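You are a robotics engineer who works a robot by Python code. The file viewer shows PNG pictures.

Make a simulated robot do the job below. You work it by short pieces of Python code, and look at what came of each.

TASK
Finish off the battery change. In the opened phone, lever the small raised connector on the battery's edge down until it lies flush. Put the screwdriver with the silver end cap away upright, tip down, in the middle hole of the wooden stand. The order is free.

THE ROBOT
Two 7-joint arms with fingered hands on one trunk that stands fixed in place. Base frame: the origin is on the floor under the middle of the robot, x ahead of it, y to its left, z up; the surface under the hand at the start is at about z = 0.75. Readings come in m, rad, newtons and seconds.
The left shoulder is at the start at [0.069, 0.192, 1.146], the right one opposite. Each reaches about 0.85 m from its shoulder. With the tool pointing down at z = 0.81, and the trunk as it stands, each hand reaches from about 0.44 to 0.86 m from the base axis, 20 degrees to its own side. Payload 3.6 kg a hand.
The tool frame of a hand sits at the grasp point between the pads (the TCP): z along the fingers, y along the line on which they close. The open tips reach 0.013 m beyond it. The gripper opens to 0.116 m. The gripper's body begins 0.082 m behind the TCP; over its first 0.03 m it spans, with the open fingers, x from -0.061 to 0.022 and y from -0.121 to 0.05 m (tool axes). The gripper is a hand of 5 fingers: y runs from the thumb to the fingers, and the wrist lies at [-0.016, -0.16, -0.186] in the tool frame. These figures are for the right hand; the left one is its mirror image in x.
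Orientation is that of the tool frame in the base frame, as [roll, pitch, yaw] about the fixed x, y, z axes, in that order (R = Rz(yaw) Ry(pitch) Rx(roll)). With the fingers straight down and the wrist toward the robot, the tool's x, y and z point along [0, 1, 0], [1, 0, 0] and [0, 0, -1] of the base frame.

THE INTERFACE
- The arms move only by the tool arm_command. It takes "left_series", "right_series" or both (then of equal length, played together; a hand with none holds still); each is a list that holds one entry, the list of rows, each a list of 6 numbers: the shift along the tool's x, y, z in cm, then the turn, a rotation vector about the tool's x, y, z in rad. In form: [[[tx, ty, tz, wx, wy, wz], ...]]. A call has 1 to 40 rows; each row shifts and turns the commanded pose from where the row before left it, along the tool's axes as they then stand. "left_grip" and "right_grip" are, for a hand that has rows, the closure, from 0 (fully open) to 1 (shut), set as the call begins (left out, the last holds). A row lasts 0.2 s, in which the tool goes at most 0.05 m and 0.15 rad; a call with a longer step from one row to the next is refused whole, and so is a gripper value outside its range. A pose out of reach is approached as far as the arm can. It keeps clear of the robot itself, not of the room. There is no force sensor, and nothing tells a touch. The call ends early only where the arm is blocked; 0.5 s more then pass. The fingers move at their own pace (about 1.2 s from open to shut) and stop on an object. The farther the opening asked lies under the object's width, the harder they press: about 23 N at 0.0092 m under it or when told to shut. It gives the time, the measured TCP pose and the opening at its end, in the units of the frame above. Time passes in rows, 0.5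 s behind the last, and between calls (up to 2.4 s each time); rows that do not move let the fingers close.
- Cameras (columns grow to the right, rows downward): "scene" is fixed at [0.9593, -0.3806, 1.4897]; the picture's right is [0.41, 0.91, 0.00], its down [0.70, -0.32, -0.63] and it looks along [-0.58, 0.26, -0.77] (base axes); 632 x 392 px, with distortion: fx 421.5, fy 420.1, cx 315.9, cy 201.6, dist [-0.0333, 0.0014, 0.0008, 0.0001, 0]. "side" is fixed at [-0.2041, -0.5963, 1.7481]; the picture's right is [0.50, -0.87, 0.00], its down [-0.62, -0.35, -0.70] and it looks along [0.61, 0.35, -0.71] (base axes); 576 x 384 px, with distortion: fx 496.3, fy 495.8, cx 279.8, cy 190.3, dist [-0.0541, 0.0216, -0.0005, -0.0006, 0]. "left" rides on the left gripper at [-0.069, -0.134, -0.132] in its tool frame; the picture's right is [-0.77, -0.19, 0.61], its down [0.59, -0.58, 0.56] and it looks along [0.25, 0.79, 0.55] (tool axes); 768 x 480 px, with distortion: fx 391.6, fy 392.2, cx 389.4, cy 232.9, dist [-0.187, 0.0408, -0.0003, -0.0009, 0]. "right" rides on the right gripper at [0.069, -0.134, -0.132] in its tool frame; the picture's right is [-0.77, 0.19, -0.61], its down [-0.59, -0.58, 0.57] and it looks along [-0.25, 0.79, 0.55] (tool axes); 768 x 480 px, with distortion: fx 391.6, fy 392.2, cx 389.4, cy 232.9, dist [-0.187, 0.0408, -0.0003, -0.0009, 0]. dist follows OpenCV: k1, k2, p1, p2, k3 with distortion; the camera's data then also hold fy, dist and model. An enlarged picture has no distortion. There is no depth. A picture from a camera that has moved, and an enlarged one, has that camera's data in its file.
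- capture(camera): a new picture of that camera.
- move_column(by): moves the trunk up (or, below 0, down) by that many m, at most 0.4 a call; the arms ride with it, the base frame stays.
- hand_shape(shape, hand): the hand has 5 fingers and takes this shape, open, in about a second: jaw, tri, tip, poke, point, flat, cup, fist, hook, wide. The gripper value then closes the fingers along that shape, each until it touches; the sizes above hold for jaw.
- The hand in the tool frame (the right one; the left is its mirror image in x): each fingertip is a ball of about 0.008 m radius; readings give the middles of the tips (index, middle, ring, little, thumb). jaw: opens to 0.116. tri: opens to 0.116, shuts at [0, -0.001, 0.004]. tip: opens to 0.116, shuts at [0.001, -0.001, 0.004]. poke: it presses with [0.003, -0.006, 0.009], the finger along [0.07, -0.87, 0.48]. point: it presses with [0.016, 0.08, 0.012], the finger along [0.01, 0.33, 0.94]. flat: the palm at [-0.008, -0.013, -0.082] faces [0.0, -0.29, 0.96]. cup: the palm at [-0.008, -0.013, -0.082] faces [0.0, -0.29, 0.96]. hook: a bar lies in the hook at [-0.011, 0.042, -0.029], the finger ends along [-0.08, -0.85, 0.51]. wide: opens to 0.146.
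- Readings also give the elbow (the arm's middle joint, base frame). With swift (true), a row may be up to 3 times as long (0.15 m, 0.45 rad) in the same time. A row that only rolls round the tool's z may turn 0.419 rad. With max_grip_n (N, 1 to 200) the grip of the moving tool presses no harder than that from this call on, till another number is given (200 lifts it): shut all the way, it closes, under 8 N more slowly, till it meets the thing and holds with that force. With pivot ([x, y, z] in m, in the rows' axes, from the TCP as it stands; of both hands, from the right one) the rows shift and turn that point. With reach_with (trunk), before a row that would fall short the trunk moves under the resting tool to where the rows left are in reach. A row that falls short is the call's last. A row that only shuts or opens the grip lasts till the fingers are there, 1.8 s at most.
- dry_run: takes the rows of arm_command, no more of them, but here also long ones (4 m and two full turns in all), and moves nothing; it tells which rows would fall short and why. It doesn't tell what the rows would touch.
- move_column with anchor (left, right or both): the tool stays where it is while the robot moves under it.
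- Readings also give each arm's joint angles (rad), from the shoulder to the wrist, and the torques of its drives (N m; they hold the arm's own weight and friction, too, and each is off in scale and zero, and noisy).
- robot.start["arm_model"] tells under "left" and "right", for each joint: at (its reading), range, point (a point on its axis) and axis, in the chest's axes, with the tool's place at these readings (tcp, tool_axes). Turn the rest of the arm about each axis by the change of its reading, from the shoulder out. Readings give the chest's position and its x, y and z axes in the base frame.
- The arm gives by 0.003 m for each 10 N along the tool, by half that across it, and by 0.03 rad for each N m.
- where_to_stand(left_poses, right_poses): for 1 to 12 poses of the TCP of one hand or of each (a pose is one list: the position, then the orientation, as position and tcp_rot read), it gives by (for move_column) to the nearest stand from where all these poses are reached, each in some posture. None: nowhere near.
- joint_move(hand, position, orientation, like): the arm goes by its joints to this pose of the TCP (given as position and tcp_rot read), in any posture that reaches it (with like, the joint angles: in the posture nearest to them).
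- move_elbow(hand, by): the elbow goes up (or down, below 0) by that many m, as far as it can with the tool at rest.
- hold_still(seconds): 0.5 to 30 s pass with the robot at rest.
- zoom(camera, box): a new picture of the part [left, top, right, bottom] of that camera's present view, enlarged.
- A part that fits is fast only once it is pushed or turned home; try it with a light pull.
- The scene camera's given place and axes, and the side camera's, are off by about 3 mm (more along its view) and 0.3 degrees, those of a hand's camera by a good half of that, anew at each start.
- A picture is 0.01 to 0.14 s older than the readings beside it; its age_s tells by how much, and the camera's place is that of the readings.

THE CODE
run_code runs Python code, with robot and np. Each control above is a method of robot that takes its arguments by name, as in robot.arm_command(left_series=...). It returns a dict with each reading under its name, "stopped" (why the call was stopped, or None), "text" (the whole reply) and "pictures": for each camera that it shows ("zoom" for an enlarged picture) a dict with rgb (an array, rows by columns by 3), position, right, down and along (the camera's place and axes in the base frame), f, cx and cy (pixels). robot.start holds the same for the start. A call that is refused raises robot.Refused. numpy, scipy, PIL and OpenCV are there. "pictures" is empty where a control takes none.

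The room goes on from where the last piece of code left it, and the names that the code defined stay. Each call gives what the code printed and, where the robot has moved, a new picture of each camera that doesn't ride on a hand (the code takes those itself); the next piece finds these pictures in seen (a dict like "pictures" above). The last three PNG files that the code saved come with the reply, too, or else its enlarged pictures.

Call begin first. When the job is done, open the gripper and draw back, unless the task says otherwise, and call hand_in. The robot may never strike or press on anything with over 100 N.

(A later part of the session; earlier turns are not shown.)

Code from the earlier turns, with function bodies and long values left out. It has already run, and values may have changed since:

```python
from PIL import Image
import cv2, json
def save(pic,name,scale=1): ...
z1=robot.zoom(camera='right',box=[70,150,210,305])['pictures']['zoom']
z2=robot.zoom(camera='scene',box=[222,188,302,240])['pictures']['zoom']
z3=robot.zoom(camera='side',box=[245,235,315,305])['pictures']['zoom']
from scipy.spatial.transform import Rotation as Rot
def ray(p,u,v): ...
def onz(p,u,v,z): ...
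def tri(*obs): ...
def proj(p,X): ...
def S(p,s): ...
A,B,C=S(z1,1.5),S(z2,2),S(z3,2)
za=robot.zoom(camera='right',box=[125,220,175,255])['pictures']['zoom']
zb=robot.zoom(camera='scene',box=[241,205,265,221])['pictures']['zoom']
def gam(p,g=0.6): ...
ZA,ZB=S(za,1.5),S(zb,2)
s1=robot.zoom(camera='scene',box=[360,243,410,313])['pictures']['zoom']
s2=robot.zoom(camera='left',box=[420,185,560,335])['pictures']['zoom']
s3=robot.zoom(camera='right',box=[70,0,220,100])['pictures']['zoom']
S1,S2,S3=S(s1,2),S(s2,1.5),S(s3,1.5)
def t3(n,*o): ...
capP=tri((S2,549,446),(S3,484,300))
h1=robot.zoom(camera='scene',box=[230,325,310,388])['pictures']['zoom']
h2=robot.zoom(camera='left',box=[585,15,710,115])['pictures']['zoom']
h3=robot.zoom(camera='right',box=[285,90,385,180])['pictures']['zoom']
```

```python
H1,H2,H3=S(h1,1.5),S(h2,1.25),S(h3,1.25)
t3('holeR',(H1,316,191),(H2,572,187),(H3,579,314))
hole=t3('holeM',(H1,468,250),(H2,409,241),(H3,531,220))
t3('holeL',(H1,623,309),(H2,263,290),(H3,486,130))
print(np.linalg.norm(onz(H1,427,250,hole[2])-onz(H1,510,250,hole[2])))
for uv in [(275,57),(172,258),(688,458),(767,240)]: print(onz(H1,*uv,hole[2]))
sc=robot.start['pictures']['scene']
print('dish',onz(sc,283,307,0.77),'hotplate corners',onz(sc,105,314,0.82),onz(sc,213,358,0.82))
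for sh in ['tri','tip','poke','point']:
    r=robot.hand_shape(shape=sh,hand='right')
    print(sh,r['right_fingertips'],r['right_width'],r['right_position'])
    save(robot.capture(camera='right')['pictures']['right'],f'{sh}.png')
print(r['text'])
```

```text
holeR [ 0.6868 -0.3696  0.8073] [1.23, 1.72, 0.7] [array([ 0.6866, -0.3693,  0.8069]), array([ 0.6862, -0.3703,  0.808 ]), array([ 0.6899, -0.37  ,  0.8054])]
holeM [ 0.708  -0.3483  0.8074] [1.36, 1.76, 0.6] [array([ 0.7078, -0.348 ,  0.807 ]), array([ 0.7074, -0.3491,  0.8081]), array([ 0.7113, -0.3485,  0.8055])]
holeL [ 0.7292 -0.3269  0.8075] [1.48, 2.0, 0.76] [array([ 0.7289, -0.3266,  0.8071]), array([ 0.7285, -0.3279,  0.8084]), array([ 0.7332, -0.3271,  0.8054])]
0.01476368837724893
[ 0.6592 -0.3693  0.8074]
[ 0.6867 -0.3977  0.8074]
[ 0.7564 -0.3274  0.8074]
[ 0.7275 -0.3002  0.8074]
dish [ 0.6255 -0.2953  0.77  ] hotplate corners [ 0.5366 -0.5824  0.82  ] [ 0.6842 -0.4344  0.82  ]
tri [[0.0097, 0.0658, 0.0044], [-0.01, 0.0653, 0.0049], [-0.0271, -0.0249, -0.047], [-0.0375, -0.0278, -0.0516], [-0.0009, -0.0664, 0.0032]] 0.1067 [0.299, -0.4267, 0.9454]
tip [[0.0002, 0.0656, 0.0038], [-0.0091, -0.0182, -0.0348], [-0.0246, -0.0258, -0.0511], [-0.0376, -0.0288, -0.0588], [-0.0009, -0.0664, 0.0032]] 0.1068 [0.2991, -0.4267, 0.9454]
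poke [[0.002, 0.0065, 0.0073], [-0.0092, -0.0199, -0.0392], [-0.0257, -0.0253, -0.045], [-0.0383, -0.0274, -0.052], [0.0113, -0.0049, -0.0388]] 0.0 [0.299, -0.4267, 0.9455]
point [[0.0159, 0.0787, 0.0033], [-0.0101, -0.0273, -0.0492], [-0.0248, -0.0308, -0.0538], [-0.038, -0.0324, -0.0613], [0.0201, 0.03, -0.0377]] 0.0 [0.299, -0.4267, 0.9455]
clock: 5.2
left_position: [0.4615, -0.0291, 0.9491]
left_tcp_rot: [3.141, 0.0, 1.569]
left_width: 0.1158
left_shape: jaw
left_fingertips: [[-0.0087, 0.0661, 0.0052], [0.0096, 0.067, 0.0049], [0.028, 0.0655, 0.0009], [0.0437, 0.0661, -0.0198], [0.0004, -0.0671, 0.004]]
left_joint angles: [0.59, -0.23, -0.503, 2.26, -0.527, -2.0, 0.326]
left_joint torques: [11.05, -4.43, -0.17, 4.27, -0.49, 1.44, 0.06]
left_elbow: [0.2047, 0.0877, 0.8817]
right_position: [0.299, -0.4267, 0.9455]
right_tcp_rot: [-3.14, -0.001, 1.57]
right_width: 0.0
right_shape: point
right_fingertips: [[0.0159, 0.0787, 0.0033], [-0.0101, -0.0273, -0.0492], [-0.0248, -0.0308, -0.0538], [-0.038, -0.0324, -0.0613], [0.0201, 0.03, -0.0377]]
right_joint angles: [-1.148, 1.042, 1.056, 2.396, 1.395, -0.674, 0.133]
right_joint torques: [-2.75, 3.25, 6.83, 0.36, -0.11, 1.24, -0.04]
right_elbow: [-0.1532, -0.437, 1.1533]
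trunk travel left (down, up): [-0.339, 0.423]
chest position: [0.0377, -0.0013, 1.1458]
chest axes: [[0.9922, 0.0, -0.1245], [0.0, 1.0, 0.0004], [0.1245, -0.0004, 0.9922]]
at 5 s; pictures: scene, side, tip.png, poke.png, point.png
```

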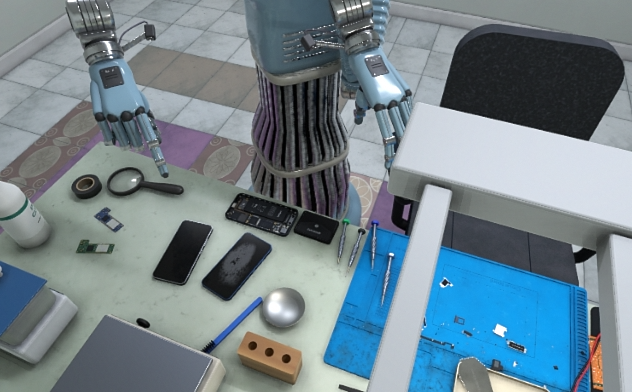

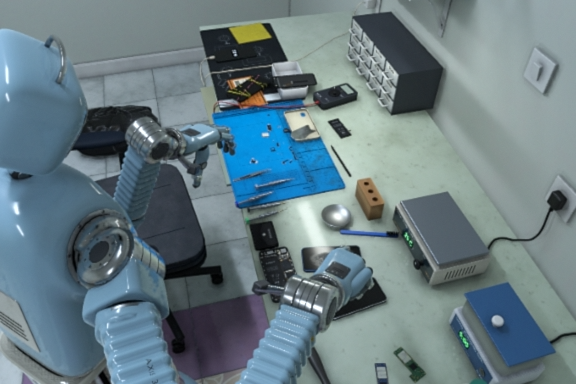

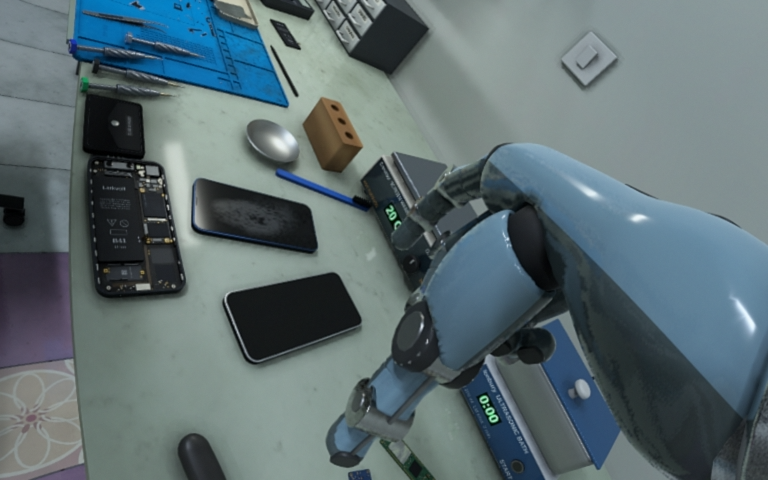

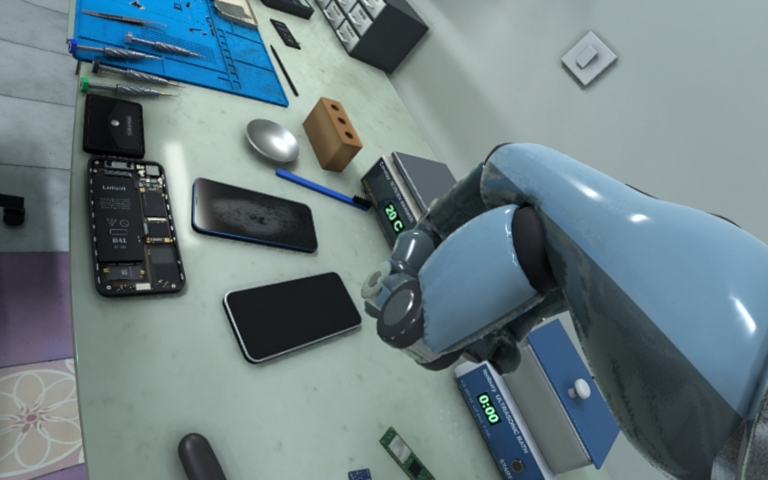

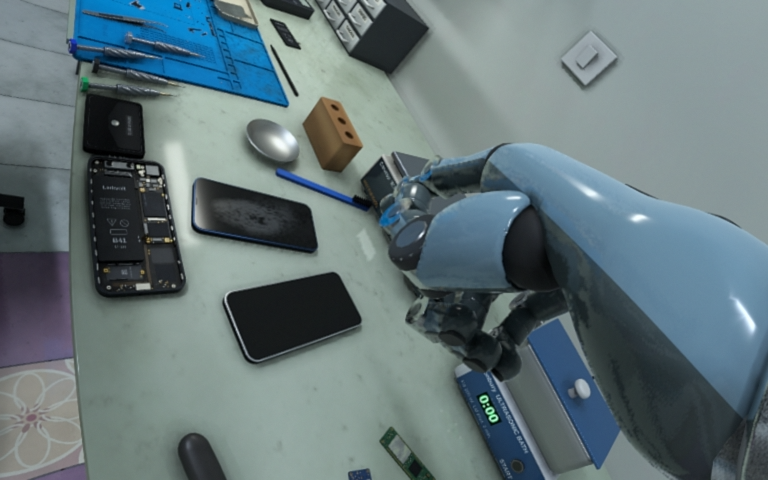

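```python
last=r
def pose(h,rd=None):
    rd=rd or last
    return np.array(rd[h+'_position']),Rot.from_euler('xyz',rd[h+'_tcp_rot']).as_matrix()
def rows_between(p0,R0,p1,R1,step=0.02,rstep=0.08,nmin=1):
    rv=Rot.from_matrix(R0.T@R1).as_rotvec()
    n=int(max(nmin,np.ceil(np.linalg.norm(p1-p0)/step),np.ceil(np.linalg.norm(rv)/rstep)))
    rows=[]
    for i in range(n):
        Ri=R0@Rot.from_rotvec(rv*i/n).as_matrix()
        rows.append([*(Ri.T@(p1-p0)/n*100),*(rv/n)])
    return [[float(x) for x in r] for r in rows]
Rdown=np.array([[0,1,0],[1,0,0],[0,0,-1.]]).T
def Rz(d): return Rot.from_euler('z',d,degrees=True).as_matrix()
def Rx(d): return Rot.from_euler('x',d,degrees=True).as_matrix()
def Ry(d): return Rot.from_euler('y',d,degrees=True).as_matrix()
def eul(R): return [float(x) for x in Rot.from_matrix(R).as_euler('xyz')]
def dry(h,wps):
    p,R=pose(h);rows=[]
    for p1,R1 in wps:
        rows+=rows_between(p,R,np.array(p1),R1,0.1,0.3);p,R=np.array(p1),R1
    return robot.dry_run(**{h+'_series':[rows]})['text']
ftip=np.array([0.0159,0.0787,0.0033])
conn=np.array([0.384,-0.2755,0.7545])
for yaw in (0,20,-20):
  for tilt in (0,10,19):
    R=Rz(yaw)@Rdown@Rx(tilt)
    fd=R@np.array([0.01,0.33,0.94])
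    p=conn+[0,0,0.008]-R@ftip
    print(yaw,tilt,fd,p,dry('right',[(p+[0,0,0.06],R),(p,R)])[:400])
```

```text
0 0 [ 0.33  0.01 -0.94] [ 0.3053 -0.2914  0.7658] right hand would fall short: row 1, 2, 3 (row 1: joint 1, 4 at its end (1 is at the shoulder); short by 0.032 m and 0.0 rad; another posture of the arm reaches the last pose; with reach_with the robot looks for a place from which the rows are in reach)
right fingertips at the last pose, as now bent (base frame): [[0.384, -0.276, 0.763], [0.278, -0.302, 0.816], [0.274, -0.317, 0.82], [0.273, -0.33,
0 10 [ 0.1618  0.01   -0.983 ] [ 0.3071 -0.2914  0.7794] right hand would fall short: row 1, 2, 3 (row 1: joint 1, 4 at its end (1 is at the shoulder); short by 0.027 m and 0.035 rad; another posture of the arm reaches the last pose; with reach_with the robot looks for a place from which the rows are in reach)
right fingertips at the last pose, as now bent (base frame): [[0.384, -0.276, 0.763], [0.289, -0.302, 0.834], [0.286, -0.317, 0.838], [0.286, -0.
0 19 [ 0.006   0.01   -0.9962] [ 0.3107 -0.2914  0.7912] right hand would fall short: row 1, 2, 3 (row 1: joint 1, 4 at its end (1 is at the shoulder); short by 0.015 m and 0.035 rad; another posture of the arm reaches the last pose; with reach_with the robot looks for a place from which the rows are in reach)
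right fingertips at the last pose, as now bent (base frame): [[0.384, -0.276, 0.763], [0.301, -0.302, 0.848], [0.299, -0.317, 0.853], [0.3, -0.33
20 0 [ 0.3067  0.1223 -0.94  ] [ 0.3155 -0.3174  0.7658] every row is in reach
right fingertips at the last pose, as now bent (base frame): [[0.384, -0.276, 0.763], [0.293, -0.337, 0.816], [0.295, -0.352, 0.82], [0.298, -0.365, 0.827], [0.338, -0.288, 0.804]]
20 10 [ 0.1486  0.0647 -0.983 ] [ 0.3171 -0.3168  0.7794] every row is in reach
right fingertips at the last pose, as now bent (base frame): [[0.384, -0.276, 0.763], [0.304, -0.333, 0.834], [0.306, -0.348, 0.838], [0.31, -0.36, 0.846], [0.345, -0.286, 0.812]]
20 19 [ 0.0022  0.0114 -0.9962] [ 0.3205 -0.3155  0.7912] every row is in reach
right fingertips at the last pose, as now bent (base frame): [[0.384, -0.276, 0.763], [0.315, -0.329, 0.848], [0.318, -0.344, 0.853], [0.324, -0.355, 0.86], [0.353, -0.283, 0.818]]
-20 0 [ 0.3135 -0.1035 -0.94  ] [ 0.3046 -0.2635  0.7658] right hand would fall short: row 1, 2, 3, 4 (row 1: joint 1, 4 at its end (1 is at the shoulder); short by 0.033 m and 0.052 rad; another posture of the arm reaches the last pose; with reach_with the robot looks for a place from which the rows are in reach)
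right fingertips at the last pose, as now bent (base frame): [[0.384, -0.276, 0.763], [0.276, -0.264, 0.816], [0.267, -0.277, 0.82], [0.261, -
-20 10 [ 0.1554 -0.0459 -0.983 ] [ 0.3063 -0.2641  0.7794] right hand would fall short: row 1, 2, 3 (row 1: joint 1, 4 at its end (1 is at the shoulder); short by 0.061 m and 0.122 rad; the last pose is in reach with the trunk moved by 0.05 m; with reach_with the robot looks for a place from which the rows are in reach)
right fingertips at the last pose, as now bent (base frame): [[0.384, -0.276, 0.763], [0.286, -0.268, 0.834], [0.278, -0.281, 0.838], [0.
-20 19 [ 0.009   0.0073 -0.9962] [ 0.3096 -0.2654  0.7912] right hand would fall short: row 1, 2, 3 (row 1: joint 1, 4 at its end (1 is at the shoulder); short by 0.054 m and 0.14 rad; the last pose is in reach with the trunk moved by 0.05 m; with reach_with the robot looks for a place from which the rows are in reach)
right fingertips at the last pose, as now bent (base frame): [[0.384, -0.276, 0.763], [0.297, -0.272, 0.848], [0.29, -0.285, 0.853], [0.28
at 5 s; pictures: scene, side
```

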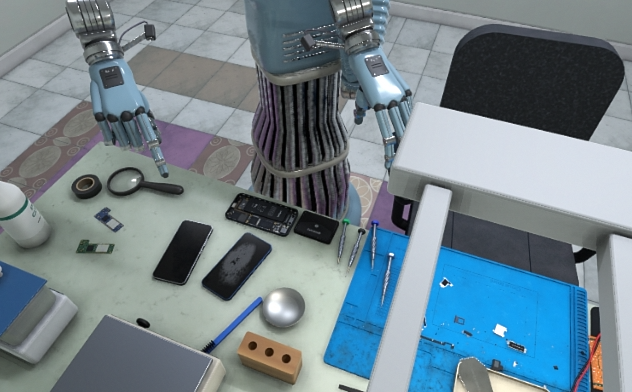

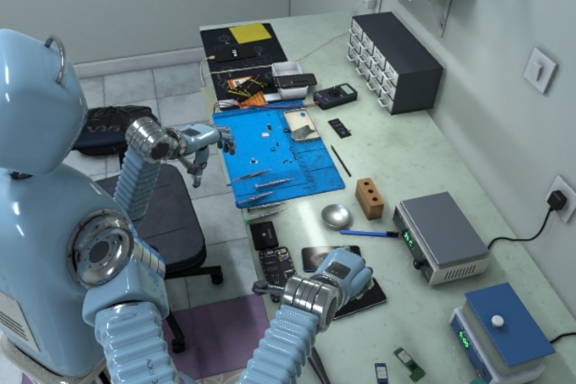

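```python
cmd={h:pose(h) for h in ('left','right')}
def show(rd,h):
    print(h,np.array(rd[h+'_position']),rd[h+'_tcp_rot'],'w',rd[h+'_width'],'q',rd[h+'_joint angles'],'stopped',rd['stopped'])
def go(h,wps,step=0.02,rstep=0.08,grip=None,fromcmd=True,nmin=1,tail=0,**kw):
    global last
    p,R=cmd[h] if fromcmd else pose(h)
    rows=[]
    for p1,R1 in wps:
        p1=np.array(p1,float)
        rows+=rows_between(p,R,p1,R1,step,rstep,nmin);p,R=p1,R1
    rows+=[[0.]*6]*tail
    for i in range(0,len(rows),40):
        a={h+'_series':[rows[i:i+40]]}
        if grip is not None: a[h+'_grip']=grip
        last=robot.arm_command(**a,**kw)
        if last['stopped']: break
    cmd[h]=(p,R)
    pm,Rm=pose(h)
    show(last,h)
    print('  err mm',(pm-p)*1000,'rot',Rot.from_matrix(Rm@R.T).as_rotvec())
    if last['stopped'] or np.linalg.norm(pm-p)>0.005: print(last['text'][:300])
    return last
Rp=Rz(35)@Rdown@Rx(15)
pp=conn+[0,0,0.008]-Rp@ftip
print(dry('right',[(pp+[0,0,0.06],Rp),(pp,Rp)])[:200])
go('right',[(pp+[0,0,0.06],Rp)])
for yaw in (-15,-30,-45):
    for p in ([0.50,-0.06,0.90],[0.55,-0.1,0.88],[0.52,-0.02,0.9]):
        print(yaw,p,dry('left',[(p,Rz(yaw)@Rdown)])[:150].split('\n')[0])
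```

```text
every row is in reach
right fingertips at the last pose, as now bent (base frame): [[0.384, -0.276, 0.763], [0.326, -0.348, 0.842], [0.333, -0.362, 0.847], [0.341, -0.372, 0.854], [0.352, -0.293, 0.81
right [ 0.331  -0.3312  0.8456] [-2.876, 0.002, 2.183] w 0.0 q [-0.6, 1.368, 0.436, 2.262, 1.463, -0.869, -0.237] stopped None
  err mm [-0.5489  0.437  -0.4566] rot [-0.0038  0.002   0.0013]
-15 [0.5, -0.06, 0.9] every row is in reach
-15 [0.55, -0.1, 0.88] every row is in reach
-15 [0.52, -0.02, 0.9] every row is in reach
-30 [0.5, -0.06, 0.9] every row is in reach
-30 [0.55, -0.1, 0.88] every row is in reach
-30 [0.52, -0.02, 0.9] every row is in reach
-45 [0.5, -0.06, 0.9] every row is in reach
-45 [0.55, -0.1, 0.88] every row is in reach
-45 [0.52, -0.02, 0.9] every row is in reach
at 8 s; pictures: scene, side
```

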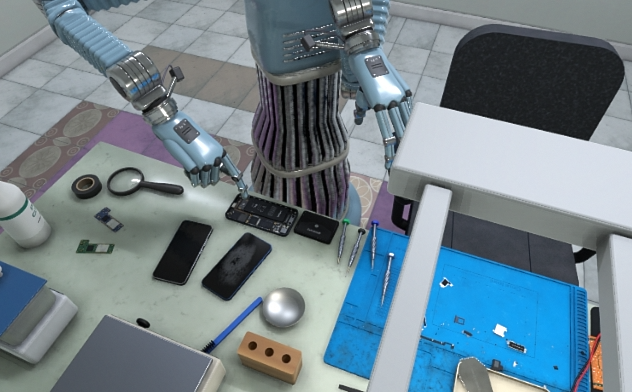

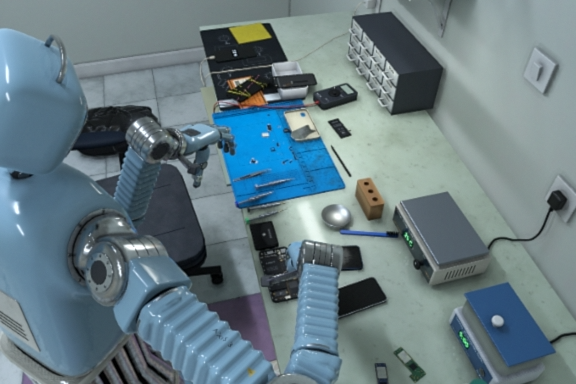

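```python
from scipy.optimize import least_squares
AM=robot.start['arm_model']
def chest(rd=None):
    rd=rd or last
    return np.array(rd['chest position']),np.array(rd['chest axes']).T
def fk(h,q,ch=None,full=False):
    m=AM[h];c,C=ch or chest()
    R=np.eye(3);t=np.zeros(3);pts=[]
    for i in range(7):
        pt=np.array(m['point'][i]);pts.append(c+C@(R@pt+t))
        Ri=Rot.from_rotvec(np.array(m['axis'][i])*(q[i]-m['at'][i])).as_matrix()
        t=R@(pt-Ri@pt)+t;R=R@Ri
    p=c+C@(R@np.array(m['tcp'])+t);Rt=C@R@np.array(m['tool_axes']).T
    return (p,Rt,pts) if full else (p,Rt)
def ik(h,p,R,q0,ch=None,w=0.002):
    rg=np.array(AM[h]['range']);q0=np.clip(np.array(q0,float),rg[:,0]+1e-3,rg[:,1]-1e-3)
    def f(q):
        a,B=fk(h,q,ch);return np.r_[a-p,0.3*Rot.from_matrix(B@R.T).as_rotvec(),w*(q-q0)]
    s=least_squares(f,q0,bounds=(rg[:,0],rg[:,1]))
    return s.x,np.linalg.norm(s.fun[:6]),np.minimum(s.x-rg[:,0],rg[:,1]-s.x).min()
print(fk('right',last['right_joint angles']),pose('right'))
def campred(h,p,R):
    st=robot.start; p0,R0=pose(h,st); c=dict(st['pictures'][h]); c.pop('rgb')
    T=R@R0.T
    c['position']=p+T@(c['position']-p0)
    for k in ('right','down','along'): c[k]=T@c[k]
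    return c
res=[]
for yaw in (-60,-75,-90,-105):
  for tilt in (0,-20,-35):
    R=Rz(yaw)@Rdown@Rx(tilt)
    for az in (35,47,60):
      for el in (30,40):
        d=0.30
        cp=conn+d*np.array([np.cos(np.radians(az))*np.cos(np.radians(el)),np.sin(np.radians(az))*np.cos(np.radians(el)),np.sin(np.radians(el))])
        p=cp-R@np.array([-0.069,-0.134,-0.132])
        uv=proj(campred('left',p,R),conn)
        if 470<uv[0]<730 and 40<uv[1]<440 and p[2]>0.83:
            q,e,mg=ik('left',p,R,last['left_joint angles'])
            print(yaw,tilt,az,el,p,uv,round(e,4),round(mg,2),q)
```

```text
(array([ 0.3322, -0.3322,  0.8451]), array([[-0.5742,  0.7904, -0.2137],
       [ 0.8187,  0.5533, -0.1537],
       [-0.0033, -0.2632, -0.9648]])) (array([ 0.331 , -0.3312,  0.8456]), array([[-0.5747,  0.79  , -0.2137],
       [ 0.8184,  0.5541, -0.1524],
       [-0.002 , -0.2625, -0.9649]]))
-105 -20 47 40 [ 0.5631 -0.2905  0.8691] [724.5723 240.8674] 0.0306 0.15 [ 1.4743 -0.2475  0.8344  0.1947  0.5581 -1.3106 -1.7056]
-105 -20 60 40 [ 0.5213 -0.2596  0.8691] [649.6747 272.5393] 0.0003 0.11 [ 1.2543 -0.2873  0.425   0.5575  0.8377 -1.4925 -1.5503]
-105 -35 60 30 [ 0.5325 -0.2475  0.8732] [682.6266 295.4506] 0.0077 0.17 [ 1.3404 -0.1841  0.7855  0.2066  0.8421 -1.4765 -1.8505]
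-105 -35 60 40 [ 0.5176 -0.2735  0.9161] [724.3577 368.7637] 0.0003 0.1 [ 1.2685 -0.298   0.5809  0.5196  0.9692 -1.5273 -1.6315]
at 8 s; pictures: none, as the robot has not moved
```

```python
for yaw in (-45,-60,-75):
  for tilt in (0,-15,-30):
    R=Rz(yaw)@Rdown@Rx(tilt)
    for az in (70,80,90):
      for el in (28,35):
        d=0.36
        cp=conn+d*np.array([np.cos(np.radians(az))*np.cos(np.radians(el)),np.sin(np.radians(az))*np.cos(np.radians(el)),np.sin(np.radians(el))])
        p=cp-R@np.array([-0.069,-0.134,-0.132])
        uv=proj(campred('left',p,R),conn)
        if 470<uv[0]<730 and 40<uv[1]<440 and p[2]>0.83:
            q,e,mg=ik('left',p,R,last['left_joint angles'])
            print(yaw,tilt,az,el,p,uv,round(e,4),round(mg,2),q)
```

```text
-60 -15 90 28 [ 0.5256 -0.0648  0.8307] [676.1865 117.3663] 0.0001 0.31 [ 0.4214 -0.0914 -0.008   1.8041  0.7423 -1.3288 -0.8067]
-60 -15 90 35 [ 0.5256 -0.0878  0.8682] [697.6173 169.4116] 0.0001 0.3 [ 0.4861 -0.105  -0.053   1.8523  0.6859 -1.3682 -0.6838]
-75 -15 70 28 [ 0.6017 -0.117   0.8307] [711.3313 102.7845] 0.0001 0.25 [ 0.8571 -0.1483  0.241   1.1585  0.8143 -1.3833 -1.1823]
-75 -15 80 28 [ 0.5482 -0.1026  0.8307] [643.4958 132.4292] 0.0001 0.23 [ 0.6606 -0.1674  0.1521  1.4687  0.8164 -1.4767 -1.0856]
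-75 -15 80 35 [ 0.5442 -0.1253  0.8682] [666.4192 181.9567] 0.0001 0.21 [ 0.7015 -0.189   0.108   1.5326  0.7852 -1.4979 -0.9706]
-75 -15 90 28 [ 0.493  -0.0978  0.8307] [583.1372 164.45  ] 0.0001 0.22 [ 0.4828 -0.1792  0.0554  1.7181  0.8155 -1.5278 -1.0087]
-75 -15 90 35 [ 0.493  -0.1208  0.8682] [608.7837 209.588 ] 0.0001 0.2 [ 0.5433 -0.1991  0.0139  1.762   0.7785 -1.5485 -0.894 ]
-75 -30 80 28 [ 0.553  -0.1205  0.8762] [714.194  218.1664] 0.0001 0.15 [ 0.6598 -0.2529  0.2903  1.468   0.9698 -1.4572 -1.2088]
-75 -30 90 28 [ 0.4978 -0.1156  0.8762] [650.7726 251.5351] 0.0001 0.12 [ 0.4741 -0.2863  0.189   1.715   0.9681 -1.5059 -1.136 ]
-75 -30 90 35 [ 0.4978 -0.1386  0.9137] [678.3093 299.4389] 0.0001 0.11 [ 0.5223 -0.2957  0.1262  1.7653  0.9285 -1.4877 -1.0139]
at 8 s; pictures: none, as the robot has not moved
```

```python
Rl=Rz(-75)@Rdown@Rx(-25); pl=np.array([0.545,-0.105,0.875])
print(dry('left',[(pl,Rl)])[:500])
go('left',[(pl,Rl)])
def cap(c): return robot.capture(camera=c)['pictures'][c]
def zoomat(c,X,half,pic=None):
    pic=pic or cap(c)
    u,v=proj(pic,X);H,W=pic['rgb'].shape[:2]
    hw=half;hh=half*H/W
    b=[int(max(0,u-hw)),int(max(0,v-hh)),int(min(W,u+hw)),int(min(H,v+hh))]
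    return robot.zoom(camera=c,box=b)['pictures']['zoom']
L=cap('left');save(L,'a.png')
zl=zoomat('left',conn+[0,0,0.03],75,L);save(gam(zl,0.7),'b.png',1.5)
zs=zoomat('scene',conn+[0,0,0.03],45);save(gam(zs,0.7),'c.png',2)
```

```text
every row is in reach
left fingertips at the last pose, as now bent (base frame): [[0.553, -0.166, 0.899], [0.571, -0.161, 0.899], [0.588, -0.154, 0.903], [0.601, -0.142, 0.921], [0.53, -0.047, 0.843]]
left [ 0.5449 -0.1027  0.874 ] [2.71, 0.003, 0.266] w 0.1158 q [0.724, 0.433, -0.503, 1.552, 1.531, -0.838, -0.862] stopped None
  err mm [-0.1  2.3 -1. ] rot [0.0038 0.0041 0.0042]
at 12 s; pictures: scene, side, a.png, b.png, c.png
```

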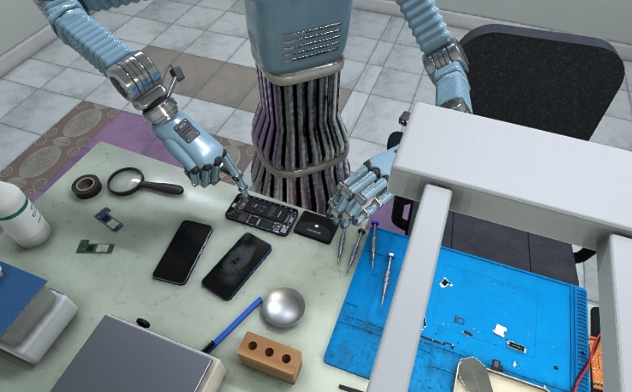

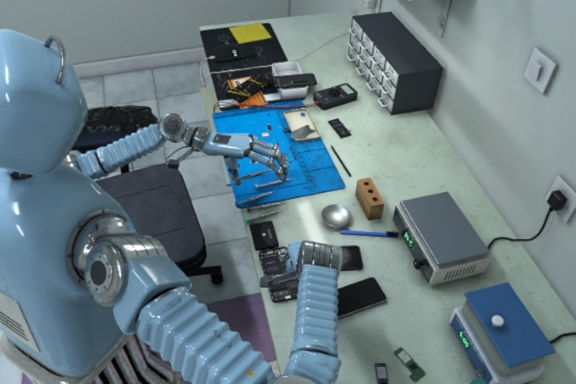

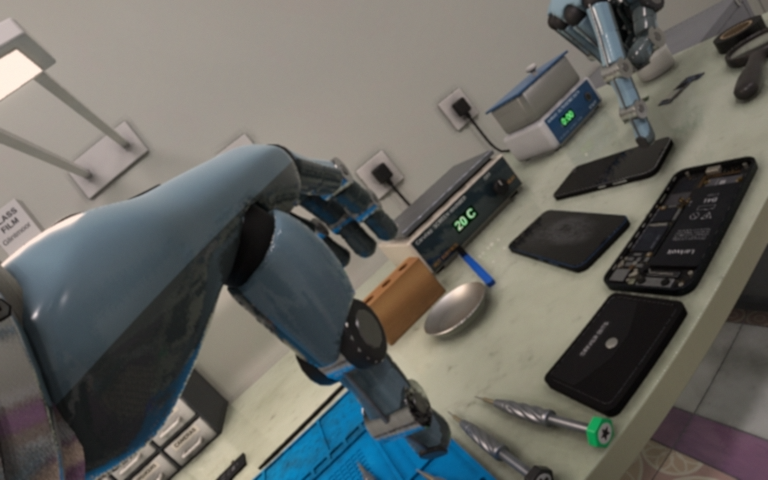

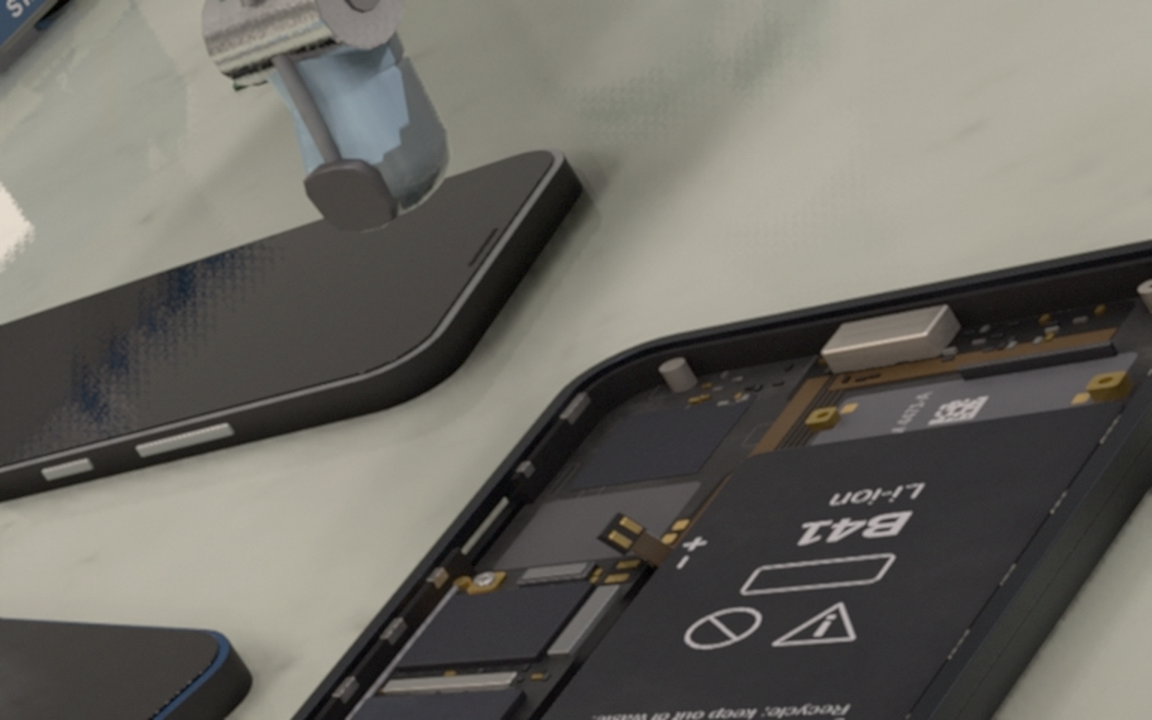

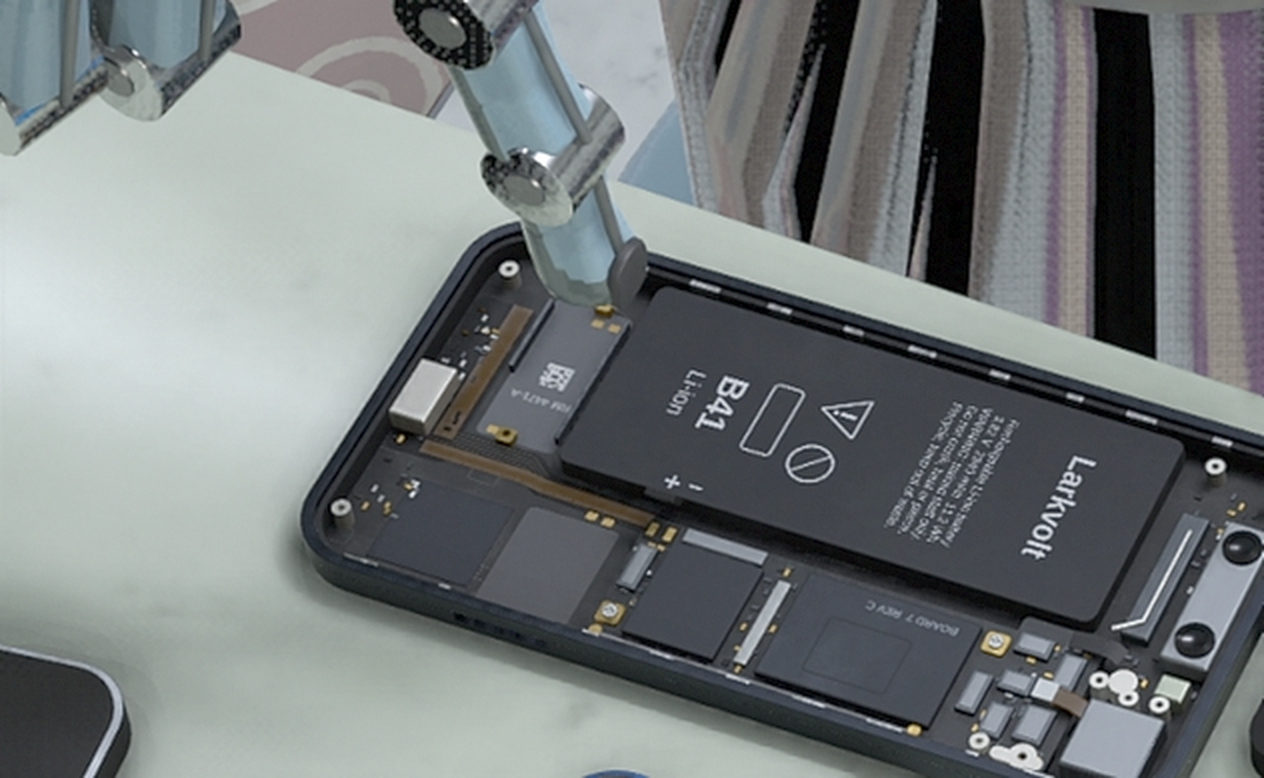

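```python
ZL=S(zl,1.5)
t3('plus',(ZA,343,430),(ZB,597,349),(ZL,694,544))
t3('minus',(ZA,324,360),(ZB,647,360),(ZL,684,563))
t3('screw',(ZA,977,406),(ZB,462,625),(ZL,485,579))
print('hinge a',tri((ZA,408,439),(ZL,673,549)));print('hinge b',tri((ZA,395,368),(ZL,657,568)))
print('tip a',tri((ZA,550,373),(ZL,616,513)));print('tip b',tri((ZA,533,279),(ZL,599,536)))
print('pad a',tri((ZA,552,443),(ZL,627,566)))
def ball(rd=None,h='right',i=0):
    rd=rd or last;p,R=pose(h,rd);return p+R@np.array(rd[h+'_fingertips'][i])
def overlay(pic,name,s,balls=(),pts=(),g=0.7,r=0.008):
    q=S(pic,s);im=cv2.resize(gam(pic,g)['rgb'],None,fx=s,fy=s,interpolation=cv2.INTER_CUBIC)
    for b in balls:
        d=b-q['position'];d/=np.linalg.norm(d);a=np.cross(d,[0,0,1.]);a/=np.linalg.norm(a);c=np.cross(d,a)
        P=np.array([proj(q,b+r*(a*np.cos(t)+c*np.sin(t))) for t in np.linspace(0,2*np.pi,40)])
        cv2.polylines(im,[P.round().astype(np.int32)],True,(255,60,60),1,cv2.LINE_AA)
        cv2.drawMarker(im,tuple(int(x) for x in proj(q,b).round()),(255,60,60),cv2.MARKER_CROSS,8,1)
    for X in pts: cv2.drawMarker(im,tuple(int(x) for x in proj(q,X).round()),(0,255,0),cv2.MARKER_CROSS,12,1)
    Image.fromarray(im).save(name);return q
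go('right',[(pp+[0,0,0.022],Rp)],step=0.01,tail=2)
b=ball();print(b,last['right_fingertips'][0])
zl2=zoomat('left',conn+[0,0,0.016],55);zs2=zoomat('scene',conn+[0,0,0.016],30)
ZL2=overlay(zl2,'a.png',1.5,[b],[conn]);ZS2=overlay(zs2,'b.png',2,[b],[conn])
Rr=cap('right');overlay(Rr,'c.png',1.5,[b],[conn]);
```

```text
plus [ 0.3779 -0.2718  0.7547] [0.72, 0.61, 0.26] [array([ 0.3778, -0.2717,  0.7543]), array([ 0.3777, -0.2714,  0.755 ]), array([ 0.378 , -0.2724,  0.7545])]
minus [ 0.3804 -0.2688  0.7546] [0.62, 0.56, 0.17] [array([ 0.3803, -0.2688,  0.7543]), array([ 0.3803, -0.2684,  0.7549]), array([ 0.3804, -0.2693,  0.7544])]
screw [ 0.3976 -0.2891  0.7539] [0.58, 0.48, 0.22] [array([ 0.3976, -0.2891,  0.7537]), array([ 0.3975, -0.2887,  0.7542]), array([ 0.3977, -0.2896,  0.7539])]
hinge a (array([ 0.3796, -0.2733,  0.7545]), [0.41, 0.41])
hinge b (array([ 0.3824, -0.2705,  0.7544]), [0.5, 0.5])
tip a (array([ 0.3821, -0.2768,  0.761 ]), [0.5, 0.5])
tip b (array([ 0.3856, -0.2731,  0.7611]), [0.39, 0.39])
pad a (array([ 0.3843, -0.2771,  0.753 ]), [0.34, 0.34])
right [ 0.3311 -0.3325  0.807 ] [-2.877, 0.0, 2.181] w 0.0 q [-0.541, 1.342, 0.274, 2.218, 1.381, -0.798, -0.255] stopped None
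  err mm [-0.4489 -0.863  -1.0566] rot [-0.0016  0.0023 -0.0007]
[ 0.3815 -0.2771  0.7813] [0.0165, 0.0772, 0.0057]
at 13 s; pictures: scene, side, a.png, b.png, c.png
```

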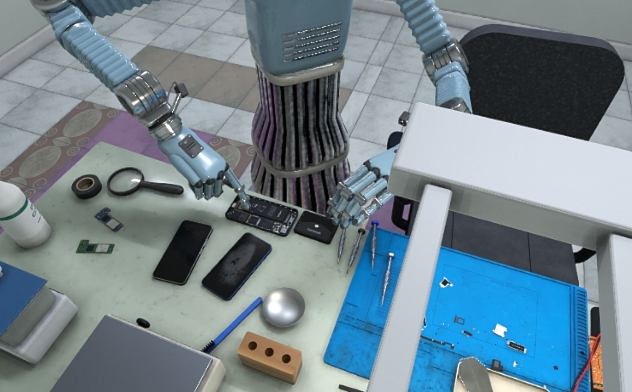

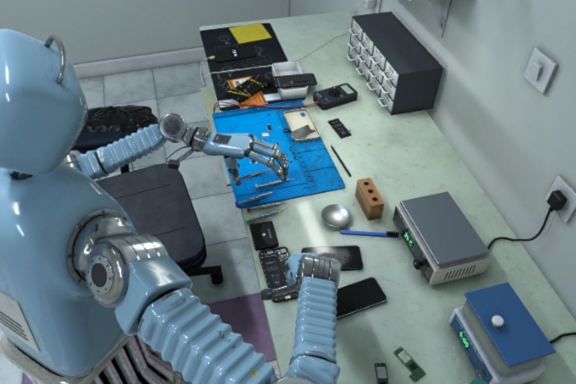

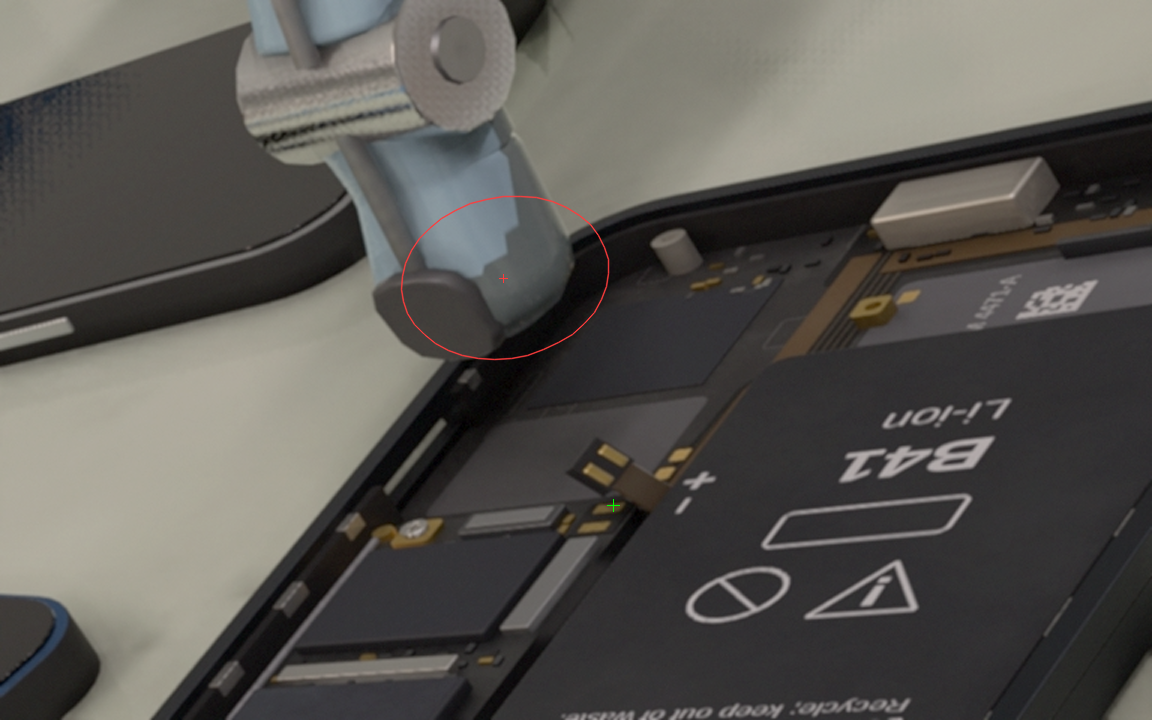

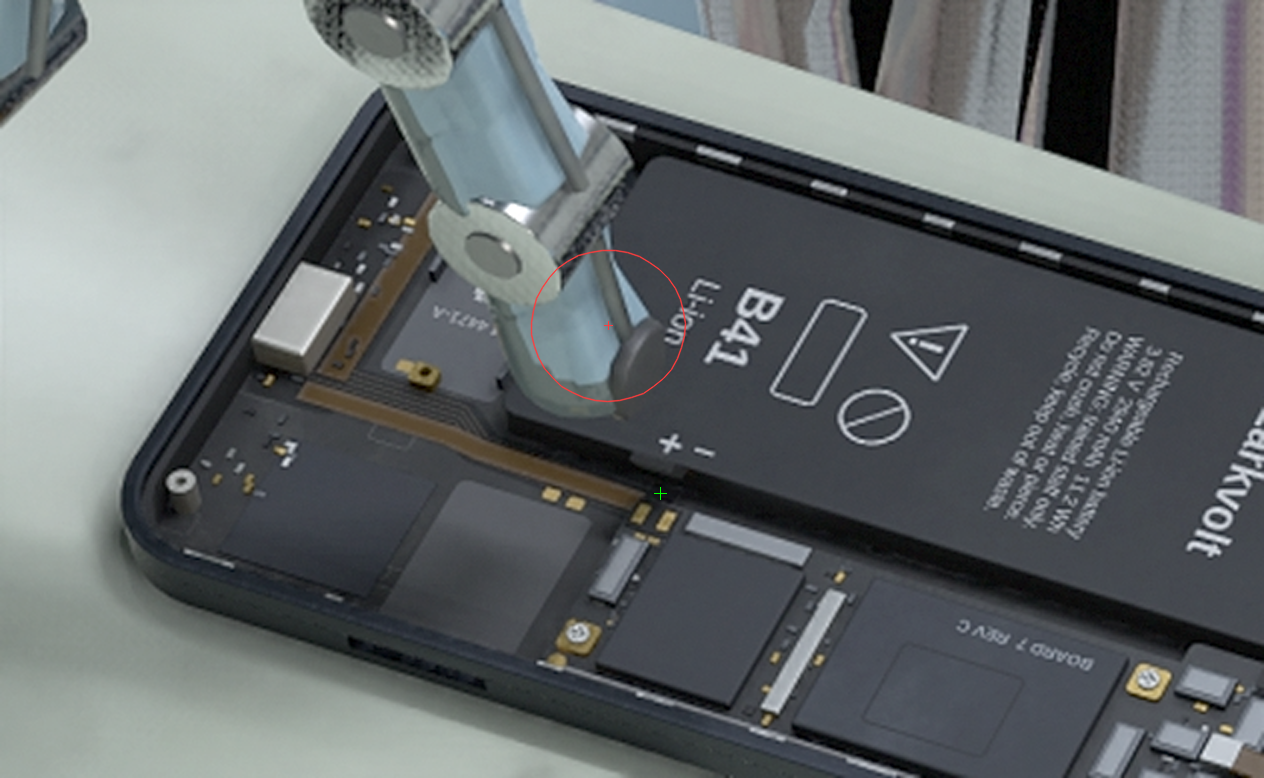

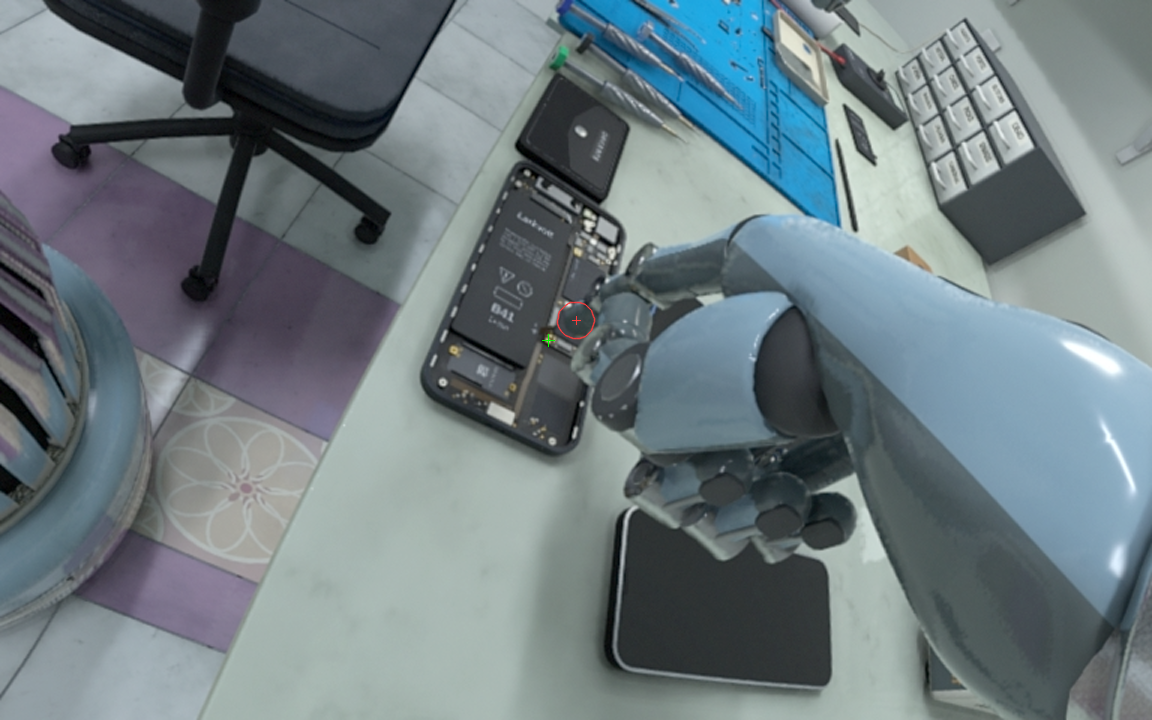

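```python
print(tri((ZL2,476,258),(ZS2,577,343)), b)
print('nail', tri((ZL2,437,314),(ZS2,640,368)))
zr2=zoomat('right',conn+[0,0,0.014],45)
hinge=np.array([0.381,-0.2719,0.7545]);u=np.array([0.72,-0.694,0]);u/=np.linalg.norm(u);w=np.array([-u[1],u[0],0])
ZR2=overlay(zr2,'a.png',1.5,[b],[hinge,hinge+0.006*u,[0.3839,-0.275,0.761],[0.3779,-0.2718,0.7547]])
for i in range(3):
    r=robot.hold_still(seconds=0.5);print(r['right_position'],r['right_tcp_rot'],r['right_fingertips'][0],ball(r))
last=r
```

```text
(array([ 0.3823, -0.2811,  0.7822]), [0.63, 0.63]) [ 0.3815 -0.2771  0.7813]
nail (array([ 0.3879, -0.276 ,  0.7813]), [0.36, 0.36])
[0.331, -0.3324, 0.8071] [-2.878, 0.0, 2.181] [0.0165, 0.0772, 0.0057] [ 0.3814 -0.277   0.7815]
[0.331, -0.3324, 0.8071] [-2.877, 0.002, 2.179] [0.0165, 0.0772, 0.0057] [ 0.3815 -0.2772  0.7814]
[0.331, -0.3324, 0.8071] [-2.877, 0.0, 2.18] [0.0165, 0.0772, 0.0057] [ 0.3814 -0.2771  0.7814]
at 15 s; pictures: scene, side, a.png
```

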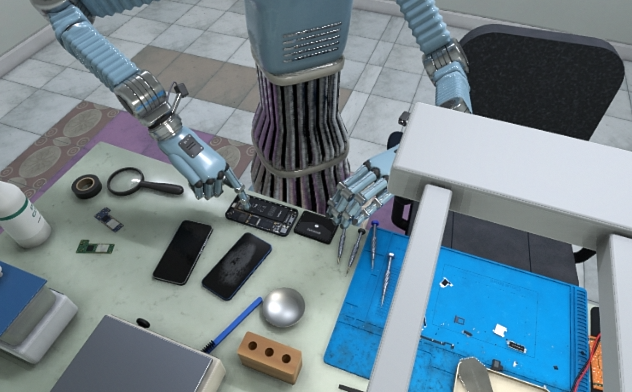

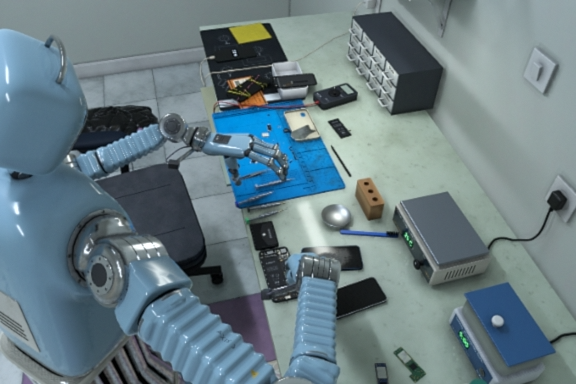

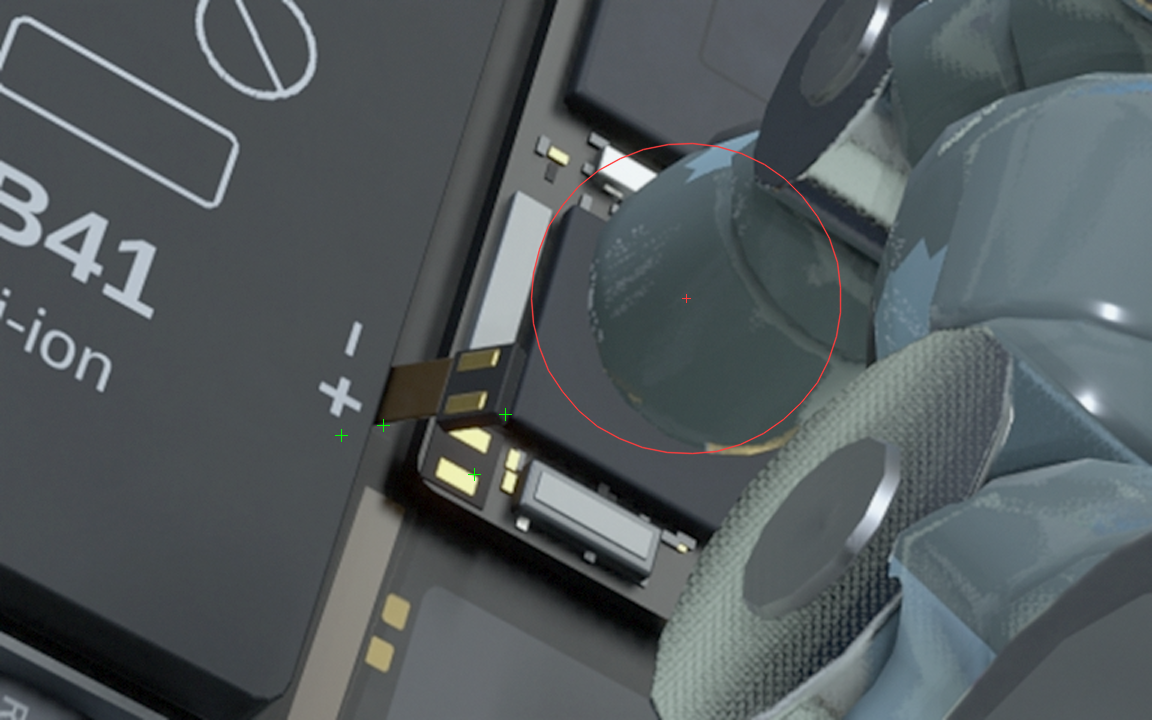

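```python
off=np.array([0.0007,-0.0037,0.0009])
fb=np.array([0.0165,0.0772,0.0057])
def trueball():
    p,R=pose('right');return p+R@fb+off
def hc():
    d=trueball()-hinge;return np.array([d@u,d@w,d[2]])*1000
def fmove(h,c,ww=0,step=0.002,corr=True):
    tgt=hinge+u*h/1000+w*ww/1000+np.array([0,0,c/1000])
    p=cmd['right'][0]+(tgt-trueball())
    go('right',[(p,Rp)],step=step,tail=2)
    print('h,w,c',hc(),'finger',last['right_fingertips'][0],'tq',last['right_joint torques'])
def look3():
    b=trueball()
    zl=zoomat('left',conn+[0,0,0.007],36);zs=zoomat('scene',conn+[0,0,0.007],22);zr=zoomat('right',conn+[0,0,0.007],40)
    a=overlay(zl,'a.png',1.3,[b],[hinge]);c=overlay(zs,'b.png',1.3,[b],[hinge]);d=overlay(zr,'c.png',1.3)
    return a,c,d
print(hc())
fmove(-2,15,step=0.003)
look3();
```

```text
[ 6.9893 -5.6017 27.8093]
right [ 0.3294 -0.3227  0.7952] [-2.878, 0.002, 2.178] w 0.0 q [-0.51, 1.326, 0.206, 2.234, 1.309, -0.784, -0.209] stopped None
  err mm [ 0.4358 -1.3346 -0.0473] rot [-0.0027  0.0003 -0.0037]
h,w,c [-0.6894  0.2909 15.9494] finger [0.0165, 0.0772, 0.0057] tq [1.63, 7.78, 6.96, 2.13, 0.18, 0.83, -0.03]
at 16 s; pictures: scene, side, a.png, b.png, c.png
```

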